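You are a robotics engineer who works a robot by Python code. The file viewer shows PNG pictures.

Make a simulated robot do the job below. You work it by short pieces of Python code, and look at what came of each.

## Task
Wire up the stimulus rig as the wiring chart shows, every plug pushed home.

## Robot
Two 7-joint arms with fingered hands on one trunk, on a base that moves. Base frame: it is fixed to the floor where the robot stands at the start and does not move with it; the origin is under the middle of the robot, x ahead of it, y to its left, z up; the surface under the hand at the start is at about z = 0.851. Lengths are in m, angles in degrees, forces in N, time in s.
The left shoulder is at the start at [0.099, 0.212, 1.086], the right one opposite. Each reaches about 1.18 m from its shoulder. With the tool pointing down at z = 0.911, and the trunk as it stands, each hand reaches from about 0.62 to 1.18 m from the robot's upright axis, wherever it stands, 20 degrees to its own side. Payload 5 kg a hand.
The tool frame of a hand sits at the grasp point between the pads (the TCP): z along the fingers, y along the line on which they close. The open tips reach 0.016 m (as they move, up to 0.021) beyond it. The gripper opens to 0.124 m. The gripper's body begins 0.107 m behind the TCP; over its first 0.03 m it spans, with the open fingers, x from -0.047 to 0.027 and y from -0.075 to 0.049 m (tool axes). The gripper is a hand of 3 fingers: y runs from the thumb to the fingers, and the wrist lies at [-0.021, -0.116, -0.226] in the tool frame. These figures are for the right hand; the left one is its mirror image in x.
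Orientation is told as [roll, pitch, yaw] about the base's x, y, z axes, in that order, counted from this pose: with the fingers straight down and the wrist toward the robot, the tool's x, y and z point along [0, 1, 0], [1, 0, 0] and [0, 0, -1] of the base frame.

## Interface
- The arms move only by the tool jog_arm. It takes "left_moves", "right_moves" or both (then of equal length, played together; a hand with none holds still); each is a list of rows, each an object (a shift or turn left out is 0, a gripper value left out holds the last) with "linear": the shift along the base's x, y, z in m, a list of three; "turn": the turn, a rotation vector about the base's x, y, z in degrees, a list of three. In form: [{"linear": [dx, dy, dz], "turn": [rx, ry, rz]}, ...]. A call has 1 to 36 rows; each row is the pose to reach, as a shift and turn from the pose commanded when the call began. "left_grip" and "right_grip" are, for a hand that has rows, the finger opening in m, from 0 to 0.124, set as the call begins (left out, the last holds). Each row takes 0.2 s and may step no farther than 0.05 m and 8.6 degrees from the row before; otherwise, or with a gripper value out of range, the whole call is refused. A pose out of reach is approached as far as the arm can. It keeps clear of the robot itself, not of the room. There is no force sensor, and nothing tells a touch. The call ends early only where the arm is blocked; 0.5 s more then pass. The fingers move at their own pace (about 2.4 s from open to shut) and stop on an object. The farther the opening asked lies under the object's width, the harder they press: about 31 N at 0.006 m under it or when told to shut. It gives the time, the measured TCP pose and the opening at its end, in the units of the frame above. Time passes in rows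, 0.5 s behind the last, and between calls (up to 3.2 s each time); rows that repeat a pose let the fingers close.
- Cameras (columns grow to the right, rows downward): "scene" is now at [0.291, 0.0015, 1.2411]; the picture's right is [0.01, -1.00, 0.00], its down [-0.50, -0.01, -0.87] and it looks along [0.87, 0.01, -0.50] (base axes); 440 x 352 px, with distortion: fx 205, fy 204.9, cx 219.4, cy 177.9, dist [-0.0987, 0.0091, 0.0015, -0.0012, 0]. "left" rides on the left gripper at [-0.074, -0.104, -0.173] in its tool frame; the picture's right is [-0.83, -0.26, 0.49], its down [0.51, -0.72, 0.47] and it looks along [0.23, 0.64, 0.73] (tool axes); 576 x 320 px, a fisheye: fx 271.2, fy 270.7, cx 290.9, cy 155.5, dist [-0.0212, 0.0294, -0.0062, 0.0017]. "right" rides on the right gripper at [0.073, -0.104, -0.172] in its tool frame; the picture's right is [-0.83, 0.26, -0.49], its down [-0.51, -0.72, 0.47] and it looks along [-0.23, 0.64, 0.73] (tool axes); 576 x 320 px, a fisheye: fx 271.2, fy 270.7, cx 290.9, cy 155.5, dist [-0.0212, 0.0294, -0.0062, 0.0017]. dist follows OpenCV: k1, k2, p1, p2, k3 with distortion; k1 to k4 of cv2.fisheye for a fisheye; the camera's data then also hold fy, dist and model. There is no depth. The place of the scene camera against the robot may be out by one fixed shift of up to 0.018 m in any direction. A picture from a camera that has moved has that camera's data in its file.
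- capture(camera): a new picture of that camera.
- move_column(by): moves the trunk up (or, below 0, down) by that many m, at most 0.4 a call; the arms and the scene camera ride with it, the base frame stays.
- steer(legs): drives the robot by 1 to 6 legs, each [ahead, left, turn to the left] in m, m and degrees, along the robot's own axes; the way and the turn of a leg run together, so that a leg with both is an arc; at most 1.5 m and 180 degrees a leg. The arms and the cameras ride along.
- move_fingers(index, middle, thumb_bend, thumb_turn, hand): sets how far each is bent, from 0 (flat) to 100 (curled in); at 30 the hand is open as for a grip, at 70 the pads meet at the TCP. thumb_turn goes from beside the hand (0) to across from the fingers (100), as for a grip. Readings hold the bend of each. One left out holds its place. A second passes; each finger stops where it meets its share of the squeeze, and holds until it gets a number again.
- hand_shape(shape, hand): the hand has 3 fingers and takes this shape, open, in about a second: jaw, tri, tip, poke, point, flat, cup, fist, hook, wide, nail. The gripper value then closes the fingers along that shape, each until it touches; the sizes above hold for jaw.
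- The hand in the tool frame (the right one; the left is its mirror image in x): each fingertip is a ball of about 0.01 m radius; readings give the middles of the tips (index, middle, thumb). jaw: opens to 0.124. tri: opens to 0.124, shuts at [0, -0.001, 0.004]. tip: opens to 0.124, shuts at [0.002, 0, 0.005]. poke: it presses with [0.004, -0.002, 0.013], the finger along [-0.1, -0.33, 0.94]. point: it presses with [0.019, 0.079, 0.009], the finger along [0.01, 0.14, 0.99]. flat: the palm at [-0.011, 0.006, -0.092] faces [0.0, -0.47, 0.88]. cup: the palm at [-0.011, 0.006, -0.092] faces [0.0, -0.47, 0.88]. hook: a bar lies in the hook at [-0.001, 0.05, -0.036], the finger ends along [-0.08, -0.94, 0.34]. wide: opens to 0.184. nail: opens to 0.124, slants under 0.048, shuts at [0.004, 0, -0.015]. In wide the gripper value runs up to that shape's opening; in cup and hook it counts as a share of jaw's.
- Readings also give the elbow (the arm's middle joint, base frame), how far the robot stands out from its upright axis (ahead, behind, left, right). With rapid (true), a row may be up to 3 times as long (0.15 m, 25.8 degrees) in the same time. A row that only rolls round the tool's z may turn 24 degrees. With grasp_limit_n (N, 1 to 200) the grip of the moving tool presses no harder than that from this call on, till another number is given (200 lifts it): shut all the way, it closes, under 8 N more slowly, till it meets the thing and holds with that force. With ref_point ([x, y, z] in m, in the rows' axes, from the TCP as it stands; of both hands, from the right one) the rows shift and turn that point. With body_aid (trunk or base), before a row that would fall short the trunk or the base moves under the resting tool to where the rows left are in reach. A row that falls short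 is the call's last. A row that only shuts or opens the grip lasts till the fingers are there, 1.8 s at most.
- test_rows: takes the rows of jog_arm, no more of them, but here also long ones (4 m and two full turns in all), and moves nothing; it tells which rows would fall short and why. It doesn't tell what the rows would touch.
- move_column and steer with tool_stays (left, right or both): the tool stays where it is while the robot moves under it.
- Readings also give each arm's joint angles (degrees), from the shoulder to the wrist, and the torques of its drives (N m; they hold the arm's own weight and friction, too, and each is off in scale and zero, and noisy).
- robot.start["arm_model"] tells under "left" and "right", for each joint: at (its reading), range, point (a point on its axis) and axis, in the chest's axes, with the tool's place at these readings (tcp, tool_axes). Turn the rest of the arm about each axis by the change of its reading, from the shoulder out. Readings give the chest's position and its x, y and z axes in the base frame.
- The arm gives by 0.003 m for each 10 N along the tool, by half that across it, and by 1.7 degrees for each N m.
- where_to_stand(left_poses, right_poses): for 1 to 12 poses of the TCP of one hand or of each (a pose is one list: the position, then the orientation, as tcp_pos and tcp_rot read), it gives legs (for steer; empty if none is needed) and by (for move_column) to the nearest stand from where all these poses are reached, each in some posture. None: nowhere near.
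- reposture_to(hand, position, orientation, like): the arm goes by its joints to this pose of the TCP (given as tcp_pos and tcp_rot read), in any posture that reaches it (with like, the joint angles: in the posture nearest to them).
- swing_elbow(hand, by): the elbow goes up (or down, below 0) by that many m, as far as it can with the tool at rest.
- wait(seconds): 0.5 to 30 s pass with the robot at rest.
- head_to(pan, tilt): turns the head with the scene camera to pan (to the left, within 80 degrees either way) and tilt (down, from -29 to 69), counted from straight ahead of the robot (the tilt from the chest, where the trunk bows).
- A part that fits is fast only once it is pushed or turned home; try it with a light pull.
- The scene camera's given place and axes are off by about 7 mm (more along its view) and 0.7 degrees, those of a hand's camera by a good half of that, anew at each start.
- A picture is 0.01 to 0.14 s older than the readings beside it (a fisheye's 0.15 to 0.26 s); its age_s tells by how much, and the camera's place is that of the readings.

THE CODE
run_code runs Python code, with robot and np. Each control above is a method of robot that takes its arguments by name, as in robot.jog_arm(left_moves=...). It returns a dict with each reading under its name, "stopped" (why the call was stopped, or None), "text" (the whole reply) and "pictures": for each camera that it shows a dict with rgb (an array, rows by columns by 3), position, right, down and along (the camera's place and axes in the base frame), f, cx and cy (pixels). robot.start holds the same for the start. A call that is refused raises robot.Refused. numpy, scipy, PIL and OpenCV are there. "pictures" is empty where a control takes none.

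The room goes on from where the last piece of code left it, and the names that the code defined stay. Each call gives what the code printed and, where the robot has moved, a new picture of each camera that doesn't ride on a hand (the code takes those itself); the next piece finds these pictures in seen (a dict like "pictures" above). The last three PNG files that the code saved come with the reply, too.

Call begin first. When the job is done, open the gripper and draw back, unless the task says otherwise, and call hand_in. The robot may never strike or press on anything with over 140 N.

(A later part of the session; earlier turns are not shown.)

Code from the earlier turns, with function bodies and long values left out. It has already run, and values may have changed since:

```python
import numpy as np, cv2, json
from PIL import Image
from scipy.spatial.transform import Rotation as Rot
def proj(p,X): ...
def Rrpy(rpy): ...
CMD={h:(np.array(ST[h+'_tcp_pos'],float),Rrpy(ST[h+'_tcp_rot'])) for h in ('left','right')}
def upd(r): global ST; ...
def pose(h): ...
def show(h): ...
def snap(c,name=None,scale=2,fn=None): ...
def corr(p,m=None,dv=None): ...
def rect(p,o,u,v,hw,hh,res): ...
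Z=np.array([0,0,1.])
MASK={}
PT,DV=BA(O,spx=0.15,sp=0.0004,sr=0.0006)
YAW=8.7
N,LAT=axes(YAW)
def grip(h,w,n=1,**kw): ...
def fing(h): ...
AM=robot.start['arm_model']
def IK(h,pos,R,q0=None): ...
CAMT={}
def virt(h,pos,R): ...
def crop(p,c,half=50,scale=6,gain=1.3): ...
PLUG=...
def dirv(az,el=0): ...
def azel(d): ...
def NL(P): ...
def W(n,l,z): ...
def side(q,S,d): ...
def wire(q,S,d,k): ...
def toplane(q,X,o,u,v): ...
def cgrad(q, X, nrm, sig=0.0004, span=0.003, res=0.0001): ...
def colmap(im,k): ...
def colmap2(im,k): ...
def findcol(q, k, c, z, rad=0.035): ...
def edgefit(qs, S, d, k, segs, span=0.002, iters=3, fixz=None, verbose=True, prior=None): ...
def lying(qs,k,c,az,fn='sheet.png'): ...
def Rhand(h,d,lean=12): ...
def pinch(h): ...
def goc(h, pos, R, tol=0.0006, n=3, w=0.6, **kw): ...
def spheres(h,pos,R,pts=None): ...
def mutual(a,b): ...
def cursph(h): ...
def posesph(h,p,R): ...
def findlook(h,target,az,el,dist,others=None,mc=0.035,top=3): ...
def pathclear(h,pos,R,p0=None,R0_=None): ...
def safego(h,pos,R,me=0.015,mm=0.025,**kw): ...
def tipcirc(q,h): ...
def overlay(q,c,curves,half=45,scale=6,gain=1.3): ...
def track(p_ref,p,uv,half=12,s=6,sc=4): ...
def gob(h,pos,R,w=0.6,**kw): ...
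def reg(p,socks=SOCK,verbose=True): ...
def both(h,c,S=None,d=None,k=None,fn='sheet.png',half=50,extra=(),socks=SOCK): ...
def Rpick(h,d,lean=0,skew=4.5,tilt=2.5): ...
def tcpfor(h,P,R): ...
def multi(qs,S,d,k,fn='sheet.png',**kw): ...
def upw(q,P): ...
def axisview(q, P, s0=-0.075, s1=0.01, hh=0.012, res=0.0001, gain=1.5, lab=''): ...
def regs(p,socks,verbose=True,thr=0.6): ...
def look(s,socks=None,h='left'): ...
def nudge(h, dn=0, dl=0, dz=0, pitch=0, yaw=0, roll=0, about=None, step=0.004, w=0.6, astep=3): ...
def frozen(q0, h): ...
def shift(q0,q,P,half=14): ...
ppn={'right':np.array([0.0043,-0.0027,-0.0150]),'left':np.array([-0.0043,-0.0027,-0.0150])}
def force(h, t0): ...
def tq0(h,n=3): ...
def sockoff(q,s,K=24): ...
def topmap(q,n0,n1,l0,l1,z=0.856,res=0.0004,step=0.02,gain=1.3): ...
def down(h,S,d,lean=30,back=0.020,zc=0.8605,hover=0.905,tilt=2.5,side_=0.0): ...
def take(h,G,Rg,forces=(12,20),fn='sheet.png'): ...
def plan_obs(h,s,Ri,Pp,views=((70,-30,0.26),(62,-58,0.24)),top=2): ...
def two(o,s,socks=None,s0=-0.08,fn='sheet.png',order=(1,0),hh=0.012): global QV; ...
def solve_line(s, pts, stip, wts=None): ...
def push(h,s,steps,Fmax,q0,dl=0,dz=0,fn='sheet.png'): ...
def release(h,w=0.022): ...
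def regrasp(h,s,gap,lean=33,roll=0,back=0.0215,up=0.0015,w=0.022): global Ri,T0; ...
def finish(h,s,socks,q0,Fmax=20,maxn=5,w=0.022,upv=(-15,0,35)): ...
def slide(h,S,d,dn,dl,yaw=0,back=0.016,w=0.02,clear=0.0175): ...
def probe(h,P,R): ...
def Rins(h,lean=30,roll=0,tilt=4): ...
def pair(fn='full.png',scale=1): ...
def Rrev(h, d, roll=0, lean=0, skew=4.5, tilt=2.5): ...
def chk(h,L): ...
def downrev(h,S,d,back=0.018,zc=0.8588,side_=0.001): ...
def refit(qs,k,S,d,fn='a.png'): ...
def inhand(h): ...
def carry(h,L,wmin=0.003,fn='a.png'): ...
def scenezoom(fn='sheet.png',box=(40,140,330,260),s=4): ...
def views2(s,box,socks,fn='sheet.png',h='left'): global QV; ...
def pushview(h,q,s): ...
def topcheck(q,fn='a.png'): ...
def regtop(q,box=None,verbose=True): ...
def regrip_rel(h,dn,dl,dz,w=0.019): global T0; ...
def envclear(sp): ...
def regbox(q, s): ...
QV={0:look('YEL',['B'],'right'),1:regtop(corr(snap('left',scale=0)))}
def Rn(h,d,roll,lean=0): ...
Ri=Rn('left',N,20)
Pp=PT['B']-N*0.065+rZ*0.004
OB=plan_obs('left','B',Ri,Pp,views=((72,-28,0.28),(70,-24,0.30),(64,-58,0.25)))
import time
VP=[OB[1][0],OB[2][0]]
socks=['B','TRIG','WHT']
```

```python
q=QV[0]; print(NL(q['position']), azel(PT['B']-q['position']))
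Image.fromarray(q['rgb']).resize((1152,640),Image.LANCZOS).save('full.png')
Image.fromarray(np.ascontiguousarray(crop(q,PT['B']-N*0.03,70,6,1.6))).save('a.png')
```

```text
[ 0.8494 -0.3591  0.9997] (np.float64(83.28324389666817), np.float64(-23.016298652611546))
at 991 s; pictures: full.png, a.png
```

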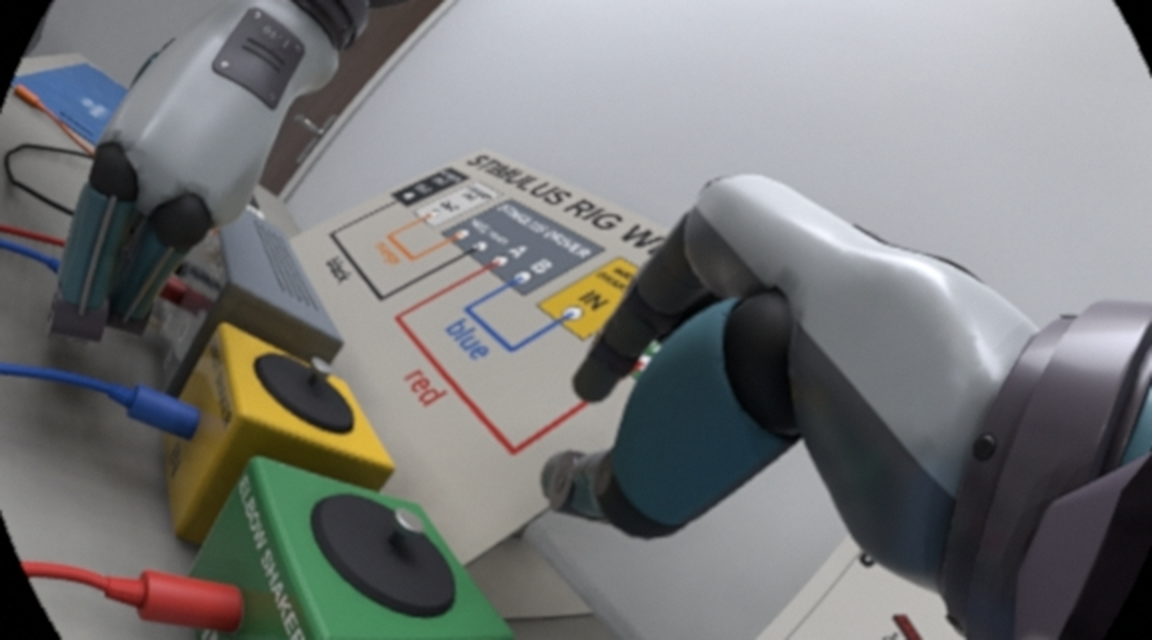

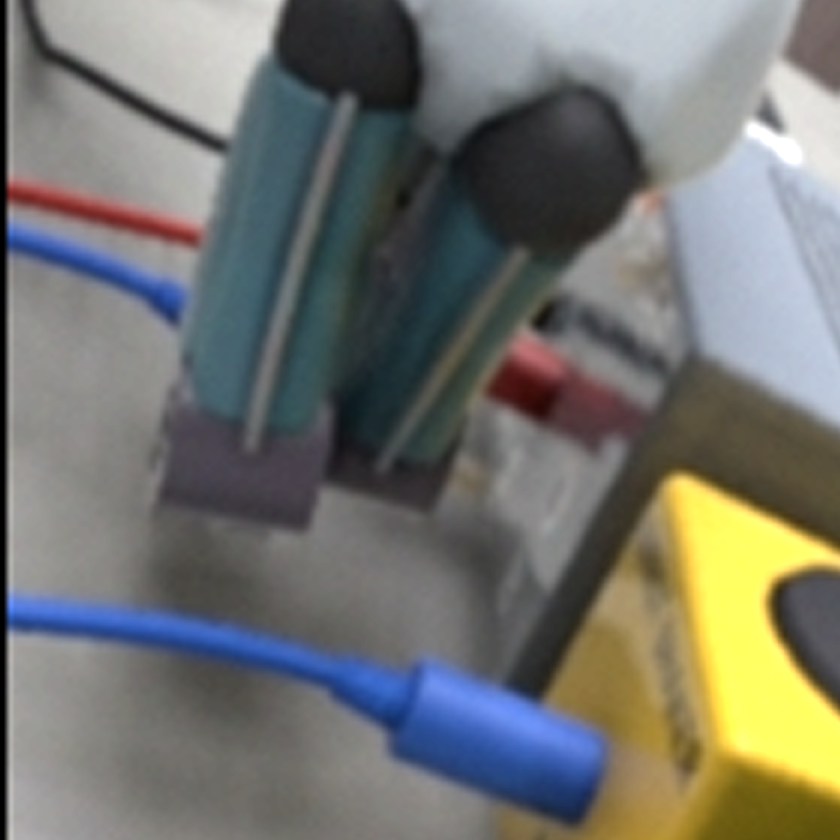

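```python
Ptip=PT['B']-N*0.016
oth=[cursph('left'),cursph('left')+np.r_[N*0.035,0]]
def losclear(P,cam,sp):
    d=cam-P; L=np.linalg.norm(d); d=d/L; t=np.clip((sp[:,:3]-P)@d,0,L); return (np.linalg.norm(sp[:,:3]-P-t[:,None]*d,axis=1)-sp[:,3]).min()
OV={}
for az,el,ds in [(86,-16,0.32),(86,-22,0.30),(88,-35,0.28),(90,-42,0.26),(92,-50,0.26),(98,-55,0.26)]:
    cam=Ptip-dirv(YAW+az,el)*ds
    print((az,el,ds),'los',round(losclear(Ptip,cam,cursph('left')),4))
    OV[az,el]=findlook('right',Ptip,YAW+az,el,ds,others=oth,mc=0.03,top=2)
```

```text
(86, -16, 0.32) los 0.0056
no pose 1
(86, -22, 0.3) los 0.0063
no pose 10
(88, -35, 0.28) los 0.0043
no pose 6
(90, -42, 0.26) los 0.0073
no pose 5
(92, -50, 0.26) los 0.0138
no pose 3
(98, -55, 0.26) los 0.0149
no pose 1
at 991 s; pictures: none, as the robot has not moved
```

```python
from scipy.ndimage import distance_transform_edt
DM={h:distance_transform_edt(np.pad(MASK[h],1))[1:-1,1:-1] for h in ('left','right')}
def findlook2(h,target,az,el,dists,others,mc=0.03,me=0.022,top=2,dmin=28,n=5000,seed=0,q0=None,verbose=True):
    others=np.vstack(others); rng=np.random.default_rng(seed); c=[]
    Rc=pose(h)[1]; sg=1 if h=='left' else -1
    RP=np.c_[rng.uniform(-70,70,n),rng.uniform(-85,25,n),rng.uniform(-140,70,n)]*[sg,1,sg]
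    for rpy in np.round(RP):
        R=Rrpy(rpy); ds=rng.choice(dists); cam=np.array(target)-dirv(az,el)*ds; pos=cam-R@CAMT[h][0]
        v=virt(h,pos,R)
        if (target-cam)@v['along']<0.4*ds: continue
        uv=proj(v,target)
        if not(0<=uv[0]<575 and 0<=uv[1]<319) or DM[h][int(uv[1]),int(uv[0])]<dmin: continue
        sp=spheres(h,pos,R)
        if envclear(sp)<me or mutual(sp,others)<mc: continue
        c.append((np.linalg.norm(Rot.from_matrix(R@Rc.T).as_rotvec())+3*ds,rpy,pos,R,uv,ds))
    c.sort(key=lambda t:t[0]); out=[]
    for _,rpy,pos,R,uv,ds in c[:60]:
        q,e,pts=IK(h,pos,R,q0); rg=np.array(AM[h]['range']); mg=np.minimum(q-rg[:,0],rg[:,1]-q).min(); sp=spheres(h,pos,R,pts)
        if e>1e-3 or mg<4 or envclear(sp)<me or mutual(sp,others)<mc or q[3]<25: continue
        if verbose: print('  ',rpy,np.round(pos,3),'d',ds,'pix',np.round(uv),'clear %.3f %.3f'%(envclear(sp),mutual(sp,others)),np.round(q))
        out.append((pos,R))
        if len(out)>=top: break
    if not out and verbose: print('   no pose',len(c))
    return out
t=time.time()
for az,el in [(84,-16),(86,-22),(88,-35),(90,-42),(92,-50)]:
    print(az,el); OV[az,el]=findlook2('right',Ptip,YAW+az,el,[0.22,0.26,0.30,0.34,0.38],oth)
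print(time.time()-t)
```

```text
84 -16
   [-51. -54. 111.] [ 1.061 -0.032  1.008] d 0.26 pix [ 67. 122.] clear 0.033 0.091 [ 102.   12.  -25.   36.  125.  -66. -112.]
   [-42. -64. 105.] [ 1.065 -0.074  1.025] d 0.3 pix [ 45. 165.] clear 0.042 0.125 [ 105.   12.  -22.   27.  130.  -71. -108.]
86 -22
   [-51. -54. 111.] [ 1.069 -0.022  1.034] d 0.26 pix [ 37. 131.] clear 0.038 0.099 [ 104.   10.  -25.   34.  125.  -66. -111.]
   [-51. -40. 112.] [ 1.065 -0.047  1.022] d 0.3 pix [92. 92.] clear 0.039 0.097 [ 107.   14.  -31.   36.  120.  -68. -114.]
88 -35
   [-36. -45.  99.] [1.079 0.011 1.035] d 0.26 pix [ 32. 148.] clear 0.027 0.079 [ 111.    9.  -34.   30.  118.  -64. -101.]
   [-41. -33. 106.] [1.068 0.02  1.017] d 0.26 pix [ 77. 109.] clear 0.026 0.050 [ 112.   10.  -39.   33.  114.  -66. -105.]
90 -42
   [-41. -33. 106.] [1.072 0.04  1.042] d 0.26 pix [ 45. 124.] clear 0.032 0.041 [ 114.    7.  -39.   30.  113.  -66. -105.]
   [-44. -24. 110.] [1.07  0.014 1.056] d 0.3 pix [77. 95.] clear 0.045 0.045 [ 117.    9.  -42.   30.  111.  -70. -109.]
92 -50
   [-44. -24. 110.] [1.072 0.045 1.085] d 0.3 pix [ 40. 112.] clear 0.053 0.038 [ 120.    6.  -42.   26.  110.  -69. -108.]
17.537811517715454
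at 991 s; pictures: none, as the robot has not moved
```

```python
VP=[OV[86,-22][0],OV[90,-42][0]]
mid=(VP[1][0]+np.array([-0.02,-0.03,0.03]),VP[1][1])
print(pathclear('right',*mid),pathclear('right',*VP[1]))
safego('right',*mid,quiet=True)
def twoB(order=(1,0),fn='sheet.png',s='B',refs=('A','YEL'),o='right'):
    global QV
    QV={}
    for i in order:
        if np.linalg.norm(CMD[o][0]-VP[i][0])>0.001: safego(o,*VP[i],quiet=True,me=0.012)
        upd(robot.wait(seconds=1.2)); QV[i]=corr(snap(o,scale=0))
    Image.fromarray(np.vstack([np.hstack([axisview(QV[i],PT[x],s0=-0.04,lab=x) for x in (s,)+tuple(refs)]) for i in sorted(QV)])).save(fn)
    Image.fromarray(np.hstack([QV[i]['rgb'] for i in sorted(QV)])).save('full.png')
twoB(); show('right')
```

```text
[ 0.035   0.0713 -0.    ] [ 0.0314  0.0701 -0.    ]
right pos [1.0673, -0.0225, 1.0346] rot [-50.6, -54.0, 110.9] w 0.0267 q [104.6, 10.9, -26.2, 34.5, 126.0, -65.3, -110.9] t 997.8
at 998 s; pictures: scene, sheet.png, full.png
```

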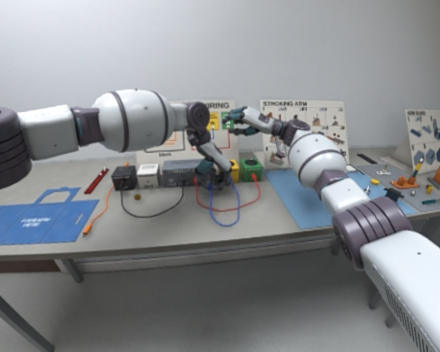

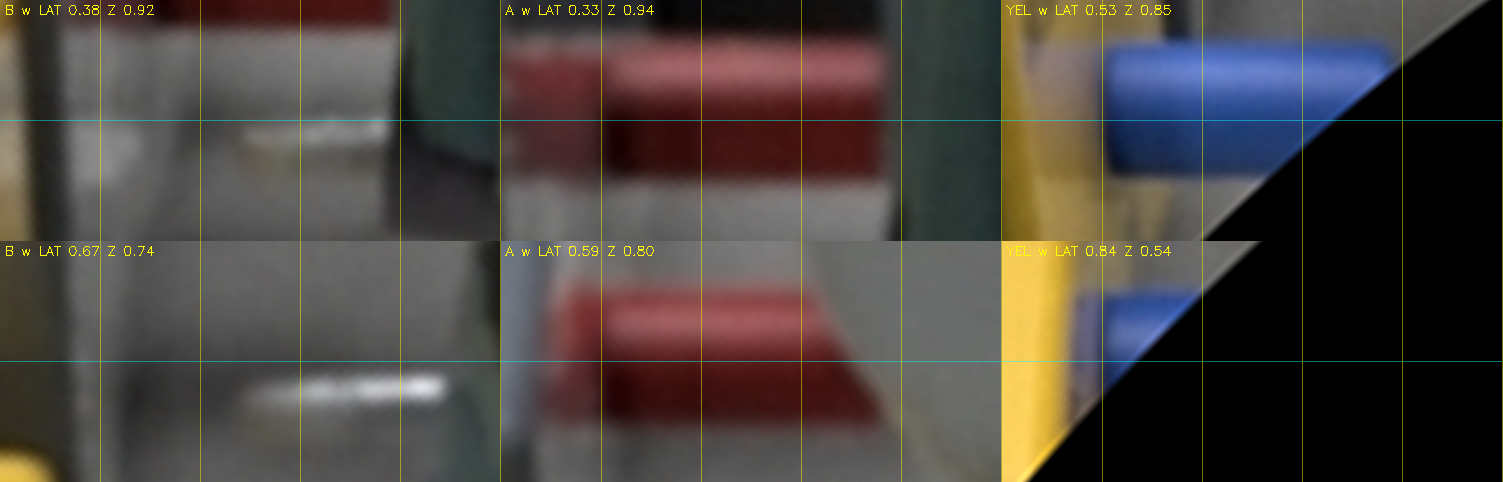

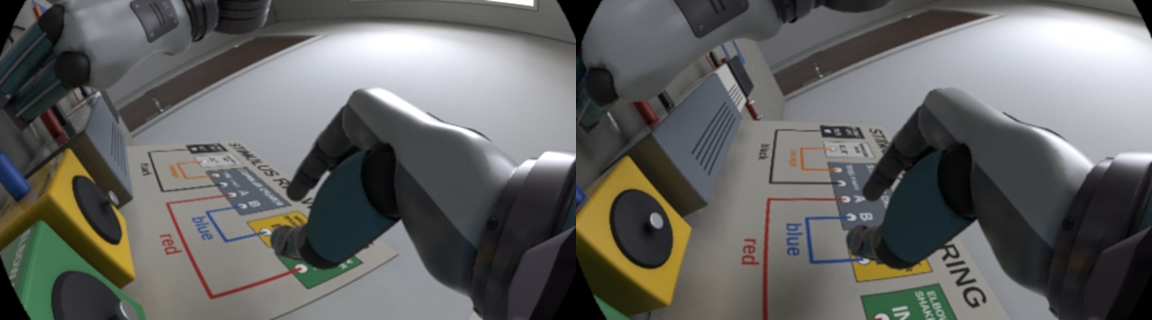

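```python
tipP=PT['B']-N*0.014-LAT*0.004-Z*0.0025
nudge('left',0,3.5,2.4,pitch=3,yaw=1.0,about=tipP)
twoB(order=(0,1))
qo=regtop(corr(snap('left',scale=0)))
Image.fromarray(np.vstack([axisview(qo,PT['B'],s0=-0.11,s1=-0.03+0.04,gain=2.2),axisview(qo,PT['A'],s0=-0.11,gain=2.2),axisview(qo,PT['YEL'],s0=-0.11,gain=2.2)])).save('a.png')
```

```text
left NL [ 0.8636 -0.0849  0.8682] err NL mm [-0.5 -0.4 -0.8] tq [44.54, 0.45, 16.54, -3.84, 0.56, 0.54, 0.02] w 0.0069
  no top marks
at 1003 s; pictures: scene, sheet.png, full.png, a.png
```

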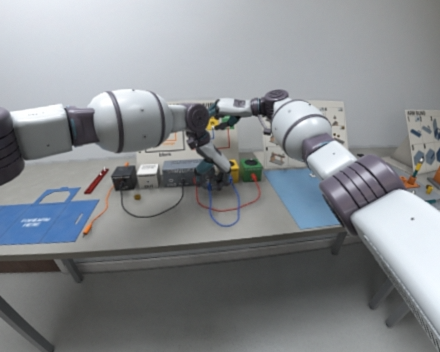

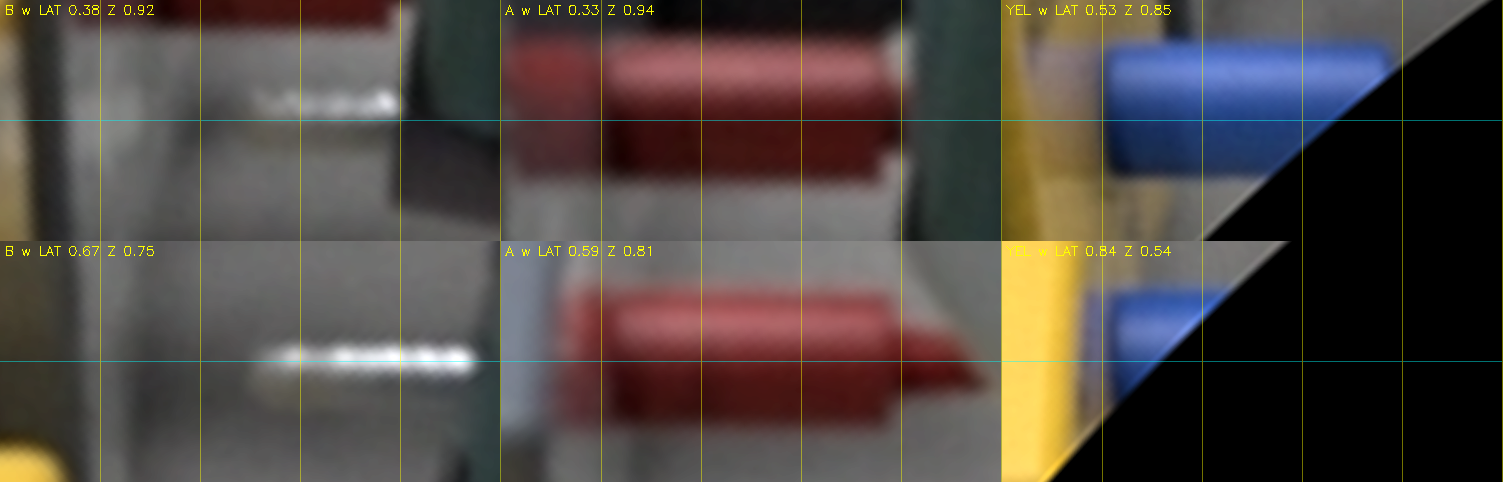

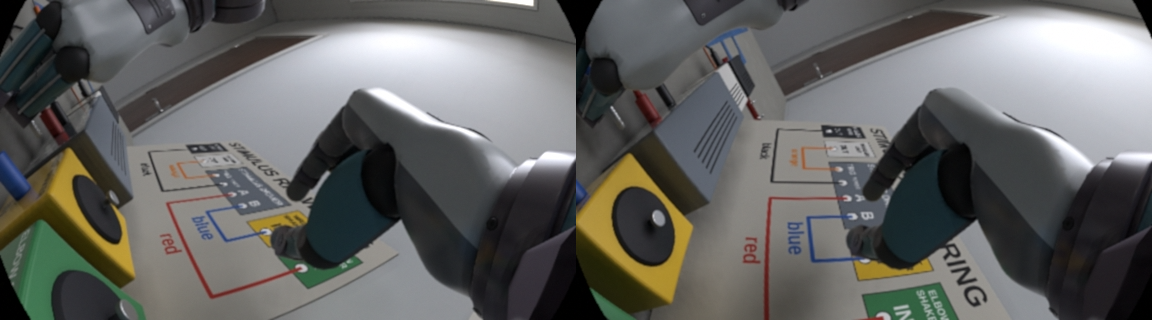

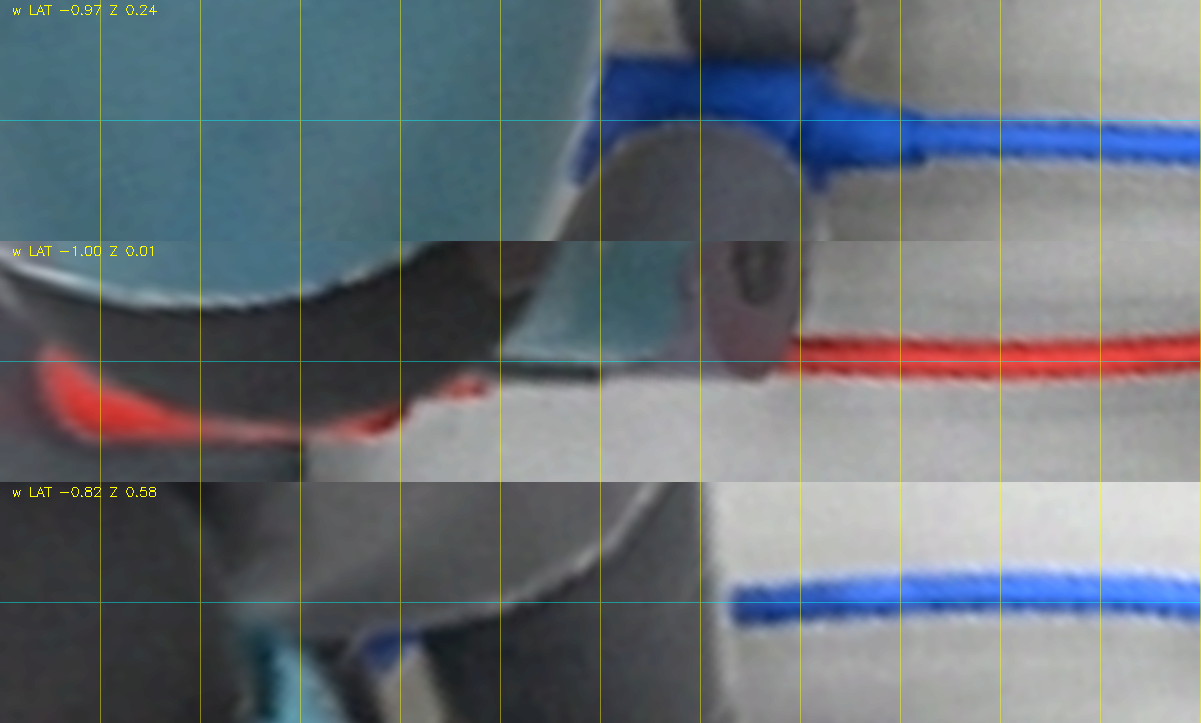

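```python
print(PLUG['blue'],PLUG['orange'])
tipP=PT['B']-N*0.015-LAT*0.003
nudge('left',9,2.8,-0.4,pitch=-0.3,yaw=1.0,about=tipP)
twoB(order=(1,0))
def prof(q,P,sa,sb,hh=0.012):
    w=upw(q,P); im,_=rect(q,P+N*(sa+sb)/2,-N,-w,(sb-sa)/2,hh,0.0001); return im.astype(float).mean(1)
import matplotlib; matplotlib.use('Agg'); import matplotlib.pyplot as plt
def plotprof(L,fn='a.png'):
    fig,ax=plt.subplots(len(L),1,figsize=(10,2.2*len(L)))
    for a,(q,P,sa,sb,t) in zip(np.atleast_1d(ax),L):
        p=prof(q,P,sa,sb); x=(120-np.arange(len(p)))/10
        for k,c in enumerate('rgb'): a.plot(x,p[:,k],c)
        a.set_xticks(range(-12,13)); a.grid(); a.set_title(t,fontsize=8)
    plt.tight_layout(); plt.savefig(fn,dpi=90); plt.close()
plotprof([(QV[0],PT['B'],-0.017,-0.009,'v0 pin'),(QV[0],PT['A'],-0.02,-0.005,'v0 A'),(QV[1],PT['B'],-0.02,-0.009,'v1 pin'),(QV[1],PT['A'],-0.014,-0.004,'v1 A')])
```

```text
{'R': 0.0065, 'L': 0.028, 'r': 0.0032, 'l': 0.03} {'R': 0.0055, 'L': 0.028, 'r': 0.00175, 'l': 0.014}
left NL [ 0.8746 -0.0831  0.868 ] err NL mm [ 1.6 -0.7 -0.8] tq [45.59, 1.21, 16.33, -3.75, 0.56, 0.56, 0.01] w 0.0069
Traceback (most recent call last):
  File "code122", line 7, in <module>
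    import matplotlib; matplotlib.use('Agg'); import matplotlib.pyplot as plt
    ^^^^^^^^^^^^^^^^^
ModuleNotFoundError: No module named 'matplotlib'
at 1009 s; pictures: scene, sheet.png, full.png
```

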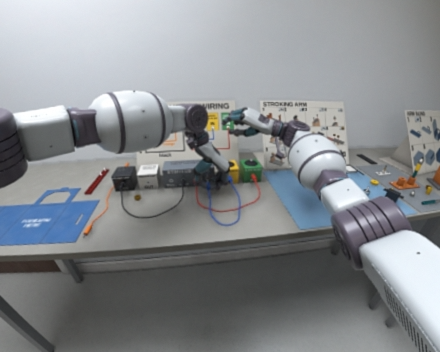

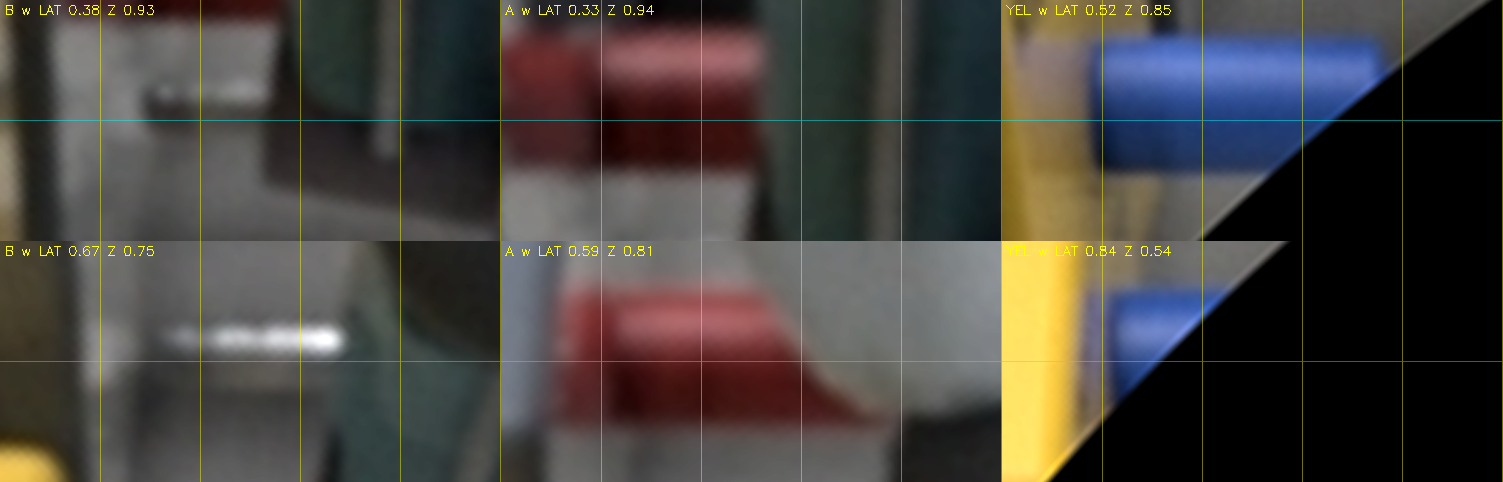

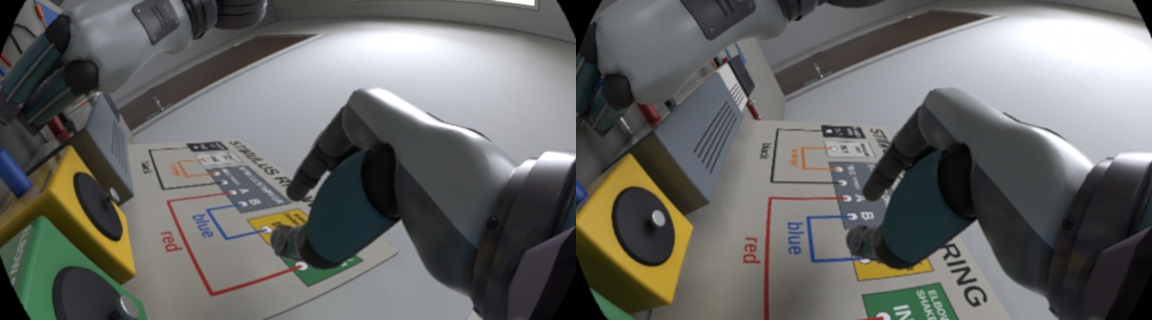

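```python
p,R=pose('left'); print('pinch',NL(p+R@ppn['left']))
T0=tq0('left'); BOX=None
qA=QV[0]
push('left','B',[3,2,2,2,2,2,2],4.5,qA)
```

```text
pinch [ 0.8702 -0.0849  0.8838]
left NL [ 0.876  -0.0826  0.8679] err NL mm [ 0.  -0.1 -0.9] tq [45.55, 1.38, 16.37, -3.8, 0.57, 0.52, 0.02] w 0.0069
   F [-0.1  0.2  0.4]
left NL [ 0.879  -0.0824  0.8679] err NL mm [ 1.1  0.  -0.9] tq [45.55, 1.26, 16.35, -3.83, 0.57, 0.55, 0.05] w 0.0069
   F [-0.1  0.1  0.4]
left NL [ 0.8817 -0.0837  0.8678] err NL mm [ 1.7 -1.3 -1. ] tq [45.7, 1.39, 16.25, -3.74, 0.55, 0.55, 0.02] w 0.0069
   F [-0.   0.1  0.3]
left NL [ 0.8848 -0.0834  0.868 ] err NL mm [ 2.8 -0.9 -0.8] tq [45.52, 1.42, 16.02, -3.61, 0.58, 0.53, 0.03] w 0.0069
   F [-0.2  0.1  0. ]
left NL [ 0.8859 -0.0839  0.8666] err NL mm [ 2.  -1.4 -2.2] tq [45.84, 0.84, 16.09, -4.21, 0.54, 0.46, -0.02] w 0.007
   F [-0.1  0.4  0.4]
left NL [ 0.8868 -0.083   0.8673] err NL mm [ 0.8 -0.5 -1.5] tq [46.02, 1.73, 15.96, -3.96, 0.45, 0.52, 0.02] w 0.007
   F [0.2 0.5 0.4]
left NL [ 0.8884 -0.0821  0.868 ] err NL mm [ 0.4  0.3 -0.8] tq [46.76, 3.46, 15.69, -5.88, -0.36, 0.9, -0.14] w 0.007
   F [4.  1.5 0.3]
at 1019 s; pictures: scene, sheet.png
```

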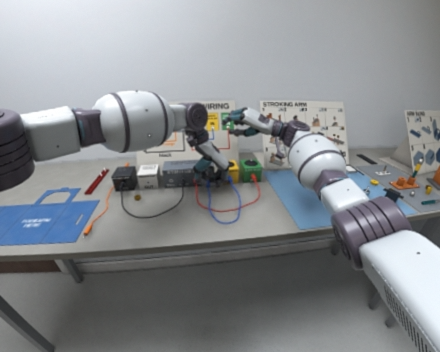

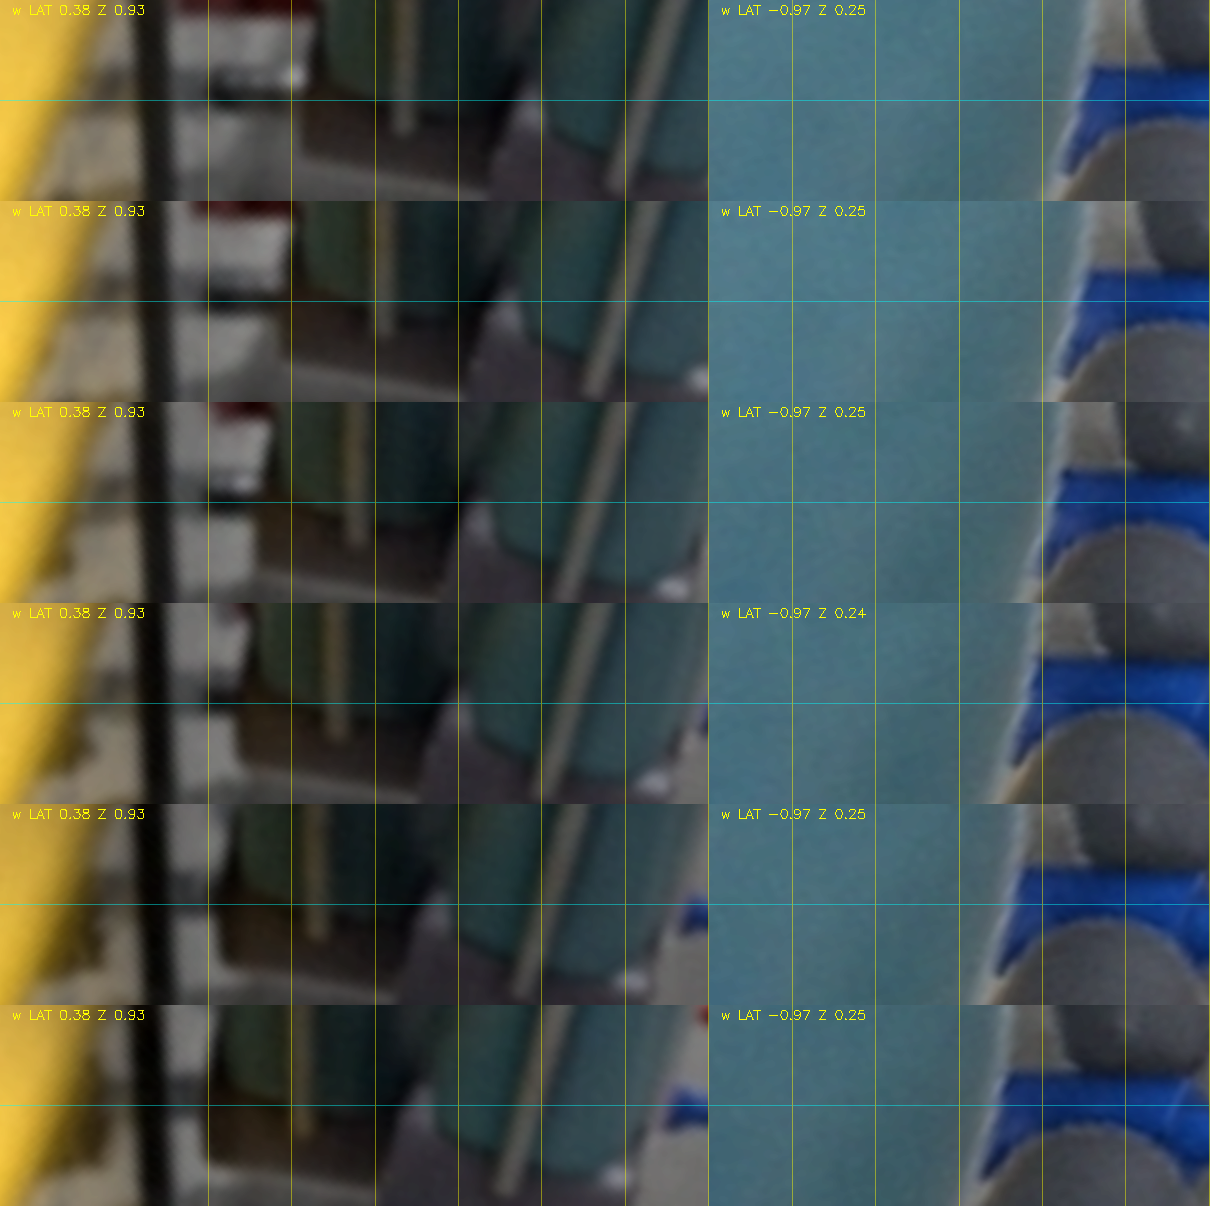

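```python
nudge('left',-1.2,step=0.0015); print(force('left',T0))
ims=[pushview('left',frozen(qA,'right'),'B')]
release('left',0.021); ims.append(pushview('left',frozen(qA,'right'),'B'))
Ri=Rins('left',33,20); Pp=PT['B']-N*(0.0205+0.0215)+Rot.from_rotvec(np.radians(20)*N).apply(Z)*0.0015
Rm_=Rins('left',16,20)
gob('left',tcpfor('left',Pp,Rm_),Rm_,step=0.003,astep=3); ims.append(pushview('left',frozen(qA,'right'),'B'))
gob('left',tcpfor('left',Pp,Ri),Ri,step=0.003,astep=3); ims.append(pushview('left',frozen(qA,'right'),'B'))
Image.fromarray(np.vstack(ims)).save('sheet.png'); pair()
```

```text
left NL [ 0.8873 -0.0827  0.8692] err NL mm [ 0.6 -0.2  0.4] tq [45.38, 2.75, 15.36, -4.89, 0.14, 0.42, -0.02] w 0.007
[ 1.1  1.6 -0.3]
left nail w 0.022 bend [72.0, 93.0, 50.0, 100.0] tips [[-0.0053, 0.0211, -0.0137], [0.0123, -0.0045, -0.0569], [-0.0029, -0.0205, -0.0161]]
left NL [ 0.8911 -0.0857  0.8684] err mm [0.2 1.4 0. ] deg [-0.1  0.1 -0.1] tq [43.59, 0.7, 16.79, -4.33, 0.34, 0.73, 0.05]
left NL [ 0.8962 -0.0887  0.869 ] err mm [ 2.2 -0.6 -2.2] deg [0.  0.3 0.2] tq [41.98, -0.24, 17.26, -4.46, -0.07, 0.84, 0.04]
at 1028 s; pictures: scene, sheet.png, full.png
```

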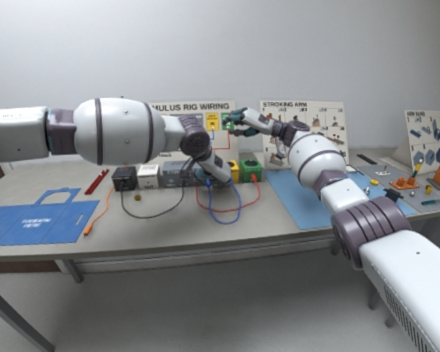

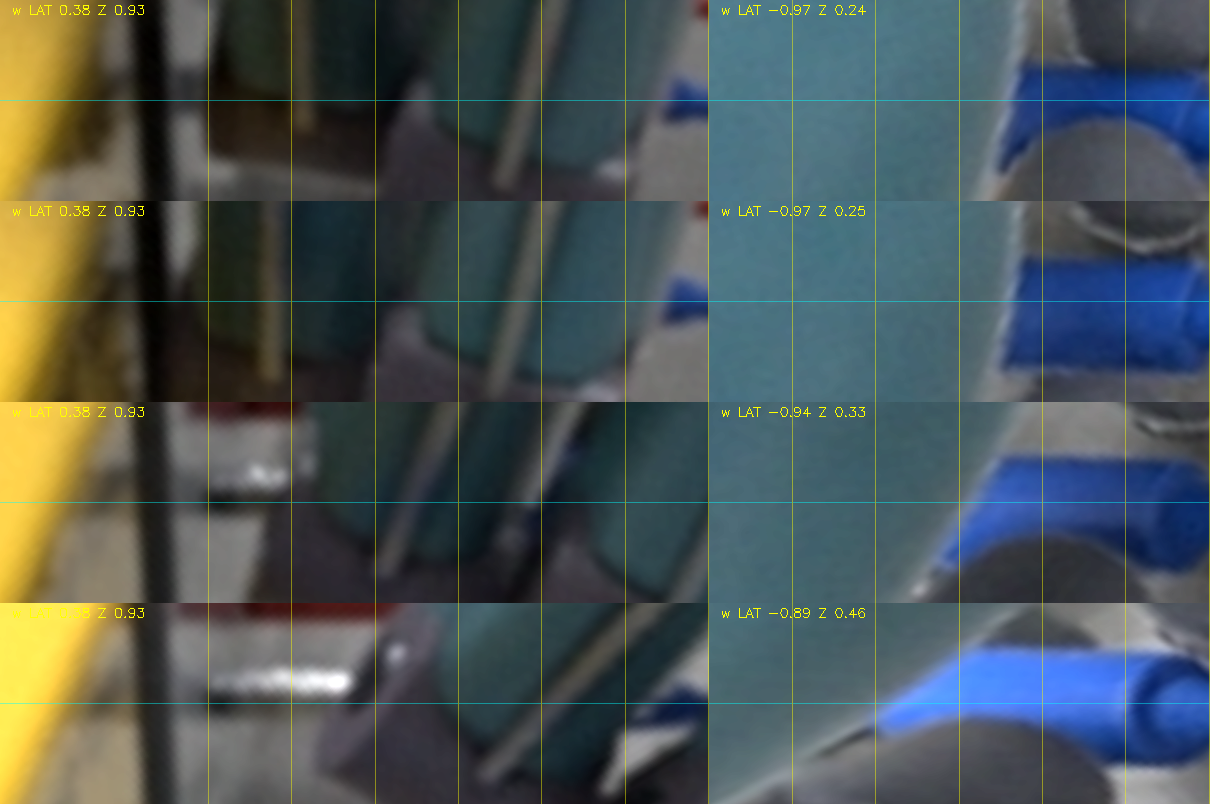

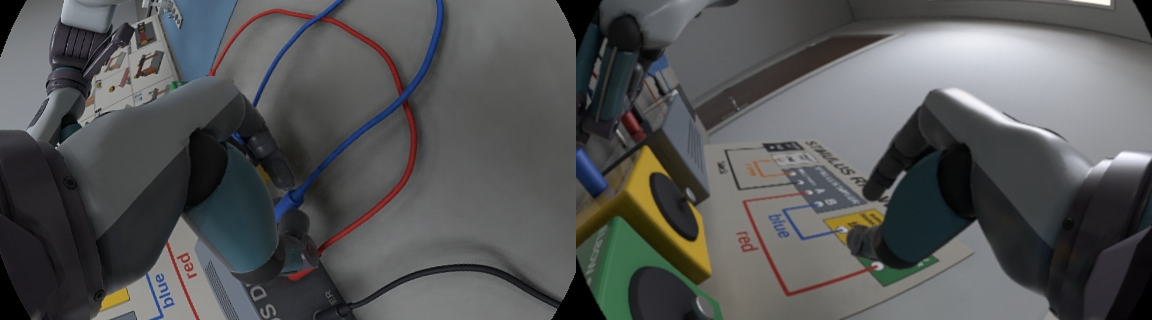

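```python
Ri=Rins('left',37,20); Pp=PT['B']-N*(0.020+0.0225)+Rot.from_rotvec(np.radians(20)*N).apply(Z)*0.001
gob('left',tcpfor('left',Pp,Ri),Ri,step=0.003,astep=3)
T0=tq0('left')
grip('left',0.0,3,grasp_limit_n=8); upd(robot.wait(seconds=1)); fing('left'); print(force('left',T0))
grip('left',0.0,3,grasp_limit_n=30); upd(robot.wait(seconds=1)); fing('left'); print(force('left',T0))
push('left','B',[0,3,3,3,3,2],9,qA)
```

```text
left NL [ 0.8969 -0.0867  0.8723] err mm [2.5 1.6 0.7] deg [-0.1 -0.  -0.2] tq [41.58, -0.06, 17.34, -4.29, -0.19, 0.8, 0.02]
left nail w 0.0082 bend [74.0, 100.0, 50.0, 100.0] tips [[-0.0058, 0.0132, -0.0141], [0.0126, -0.0037, -0.0694], [-0.0023, -0.0177, -0.0171]]
[-0.1 -0.3 -0. ]
left nail w 0.0061 bend [75.0, 100.0, 50.0, 100.0] tips [[-0.0067, 0.0102, -0.0146], [0.012, -0.0029, -0.0698], [-0.0024, -0.0169, -0.017]]
[ 0.1 -0.7  0.6]
left NL [ 0.897  -0.0865  0.8721] err NL mm [2.8 1.4 0.5] tq [41.75, -0.42, 17.92, -4.22, -0.2, 1.01, 0.03] w 0.0061
   F [ 0.  -0.7  0.5]
left NL [ 0.8969 -0.0883  0.8711] err NL mm [-0.4 -0.4 -0.5] tq [43.05, 0.73, 18.19, -6.28, -0.97, 1.37, -0.13] w 0.0061
   F [ 4.8 -1.6  0.4]
left NL [ 0.8977 -0.0873  0.8707] err NL mm [-2.5  0.6 -0.9] tq [43.06, 1.77, 17.85, -7.71, -1.34, 1.3, -0.26] w 0.0064
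   F [ 7.3 -1.1 -0.3]
left NL [ 0.9029 -0.087   0.8709] err NL mm [-0.3  0.9 -0.7] tq [43.03, 1.3, 17.73, -7.34, -1.2, 1.12, -0.19] w 0.0065
   F [ 6.  -0.5  0. ]
left NL [ 0.9033 -0.0879  0.8714] err NL mm [-3.  -0.1 -0.2] tq [43.81, 2.18, 18.12, -8.49, -1.65, 1.54, -0.28] w 0.0067
   F [ 9.2 -1.6 -0. ]
at 1042 s; pictures: scene, sheet.png
```

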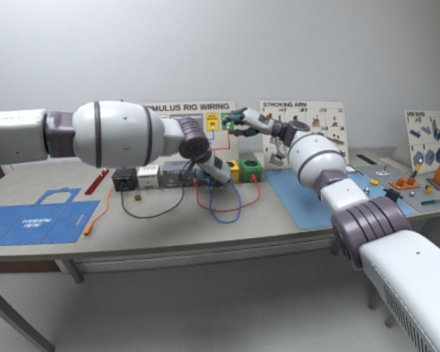

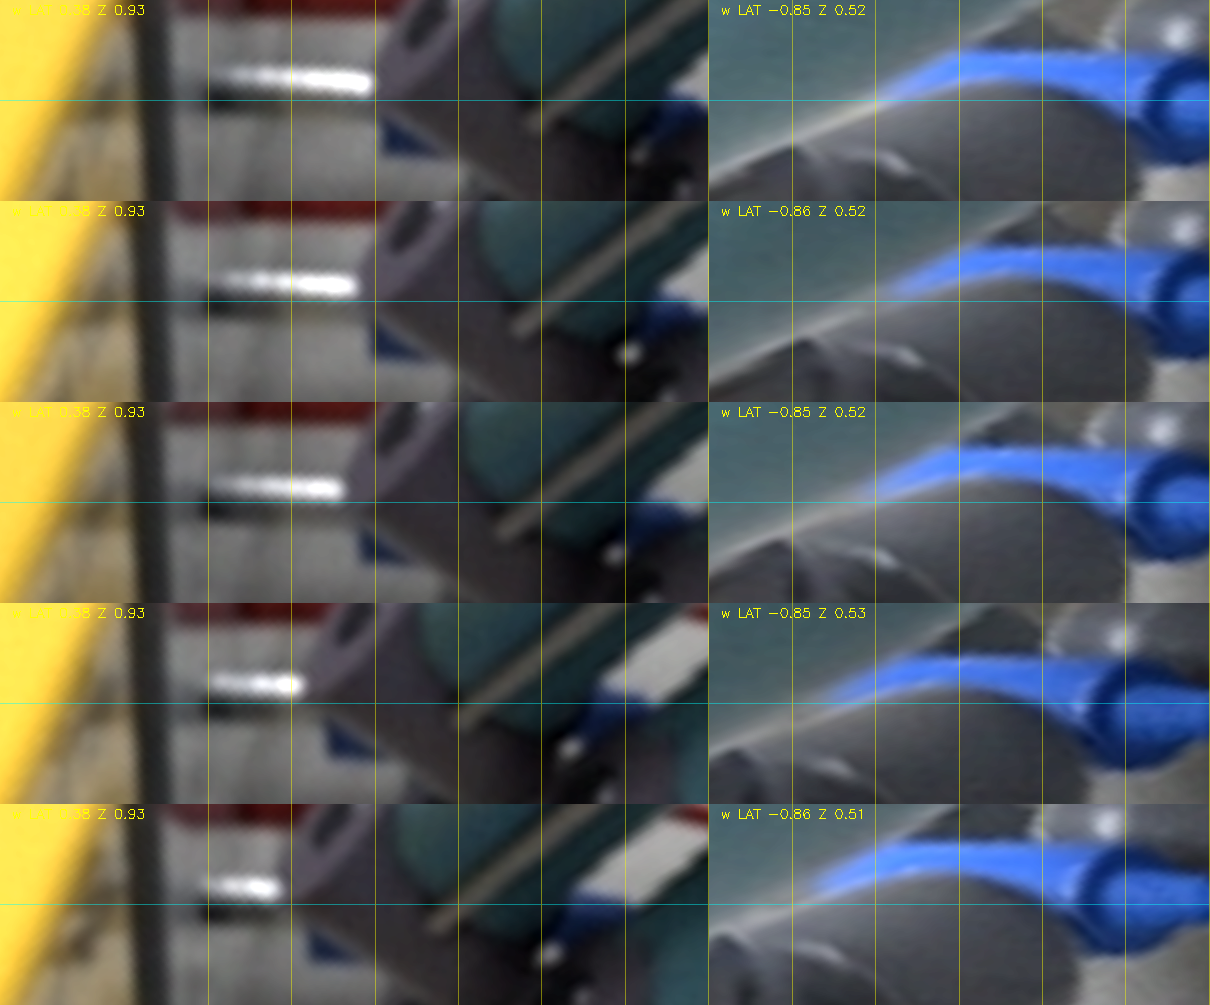

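```python
push('left','B',[0,2,2,2,2,2],17,qA,dl=0.5,dz=1.0)
```

```text
left NL [ 0.9037 -0.0876  0.8718] err NL mm [-2.5 -0.3 -0.8] tq [43.95, 1.58, 18.18, -7.99, -1.34, 1.26, -0.26] w 0.0066
   F [ 6.9 -0.6  0.7]
left NL [ 0.9067 -0.0884  0.8727] err NL mm [-1.6 -1.   0.1] tq [45.12, 2.97, 18.75, -9.38, -2.0, 1.62, -0.35] w 0.0067
   F [10.5 -1.2  1.2]
left NL [ 0.9081 -0.0868  0.8729] err NL mm [-2.1  0.6  0.3] tq [44.75, 2.66, 18.1, -10.01, -2.14, 1.48, -0.39] w 0.0073
   F [11.6 -0.9  0.2]
left NL [ 0.909  -0.0872  0.8727] err NL mm [-3.3  0.2  0.1] tq [45.5, 3.5, 18.39, -11.02, -2.41, 1.63, -0.49] w 0.0074
   F [13.4 -1.   0.6]
left NL [ 0.9123 -0.088   0.8731] err NL mm [-2.  -0.7  0.5] tq [44.87, 2.66, 18.94, -9.37, -1.95, 1.9, -0.38] w 0.0074
   F [11.1 -2.3  0.8]
left NL [ 0.9157 -0.0865  0.8732] err NL mm [-0.6  0.8  0.6] tq [45.1, 2.52, 18.7, -9.49, -1.99, 1.91, -0.42] w 0.0074
   F [11.5 -2.3  0.7]
at 1050 s; pictures: scene, sheet.png
```

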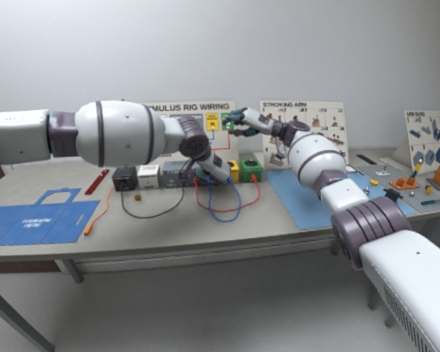

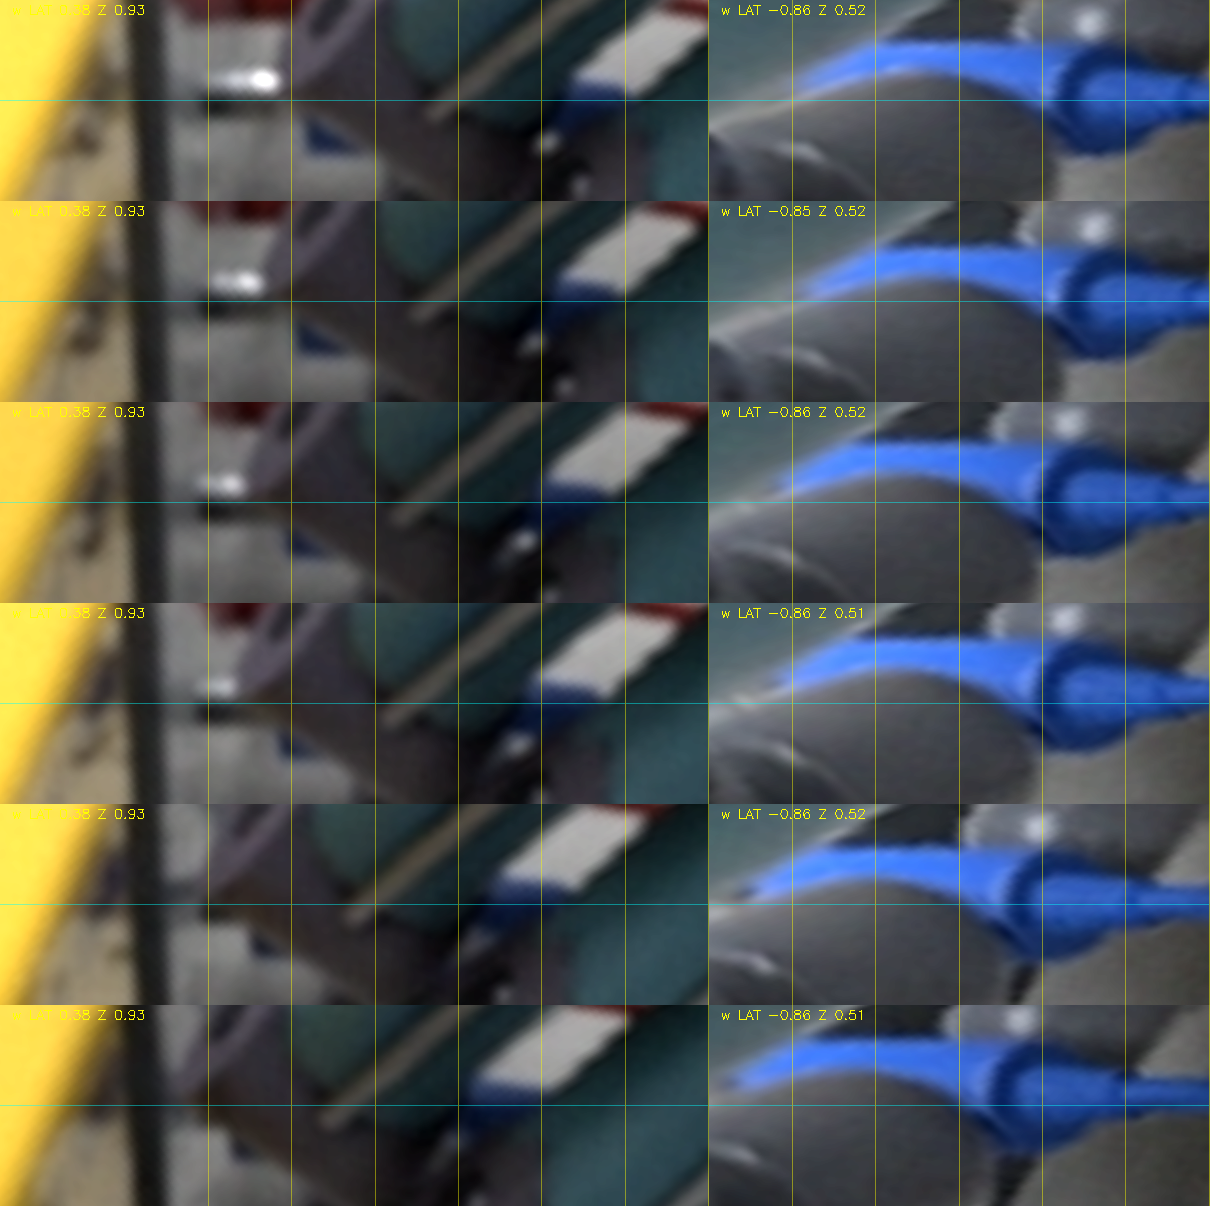

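```python
push('left','B',[2,2,1.5,1.5,1.5],18,qA)
```

```text
left NL [ 0.9165 -0.088   0.8733] err NL mm [-1.7 -0.7  0.7] tq [44.68, 0.19, 18.89, -8.29, -1.68, 2.24, -0.3] w 0.0074
   F [10.4 -4.2  0.1]
left NL [ 0.9168 -0.088   0.8732] err NL mm [-3.4 -0.6  0.6] tq [45.43, 1.47, 18.74, -9.73, -2.07, 2.05, -0.37] w 0.0076
   F [12.1 -2.9  0.5]
left NL [ 0.9196 -0.0879  0.8722] err NL mm [-2.2 -0.6 -0.4] tq [45.29, 1.49, 18.74, -9.29, -1.92, 2.0, -0.36] w 0.0076
   F [11.2 -2.7  0.6]
left NL [ 0.92   -0.088   0.8722] err NL mm [-3.3 -0.6 -0.4] tq [46.05, 2.38, 19.17, -10.45, -2.34, 2.45, -0.47] w 0.0077
   F [14.3 -3.9  0.6]
left NL [ 0.9196 -0.0875  0.8729] err NL mm [-5.1 -0.2  0.3] tq [48.72, 2.48, 20.71, -12.53, -3.28, 3.19, -0.67] w 0.0077
   F [19.7 -5.6  2.1]
at 1057 s; pictures: scene, sheet.png
```

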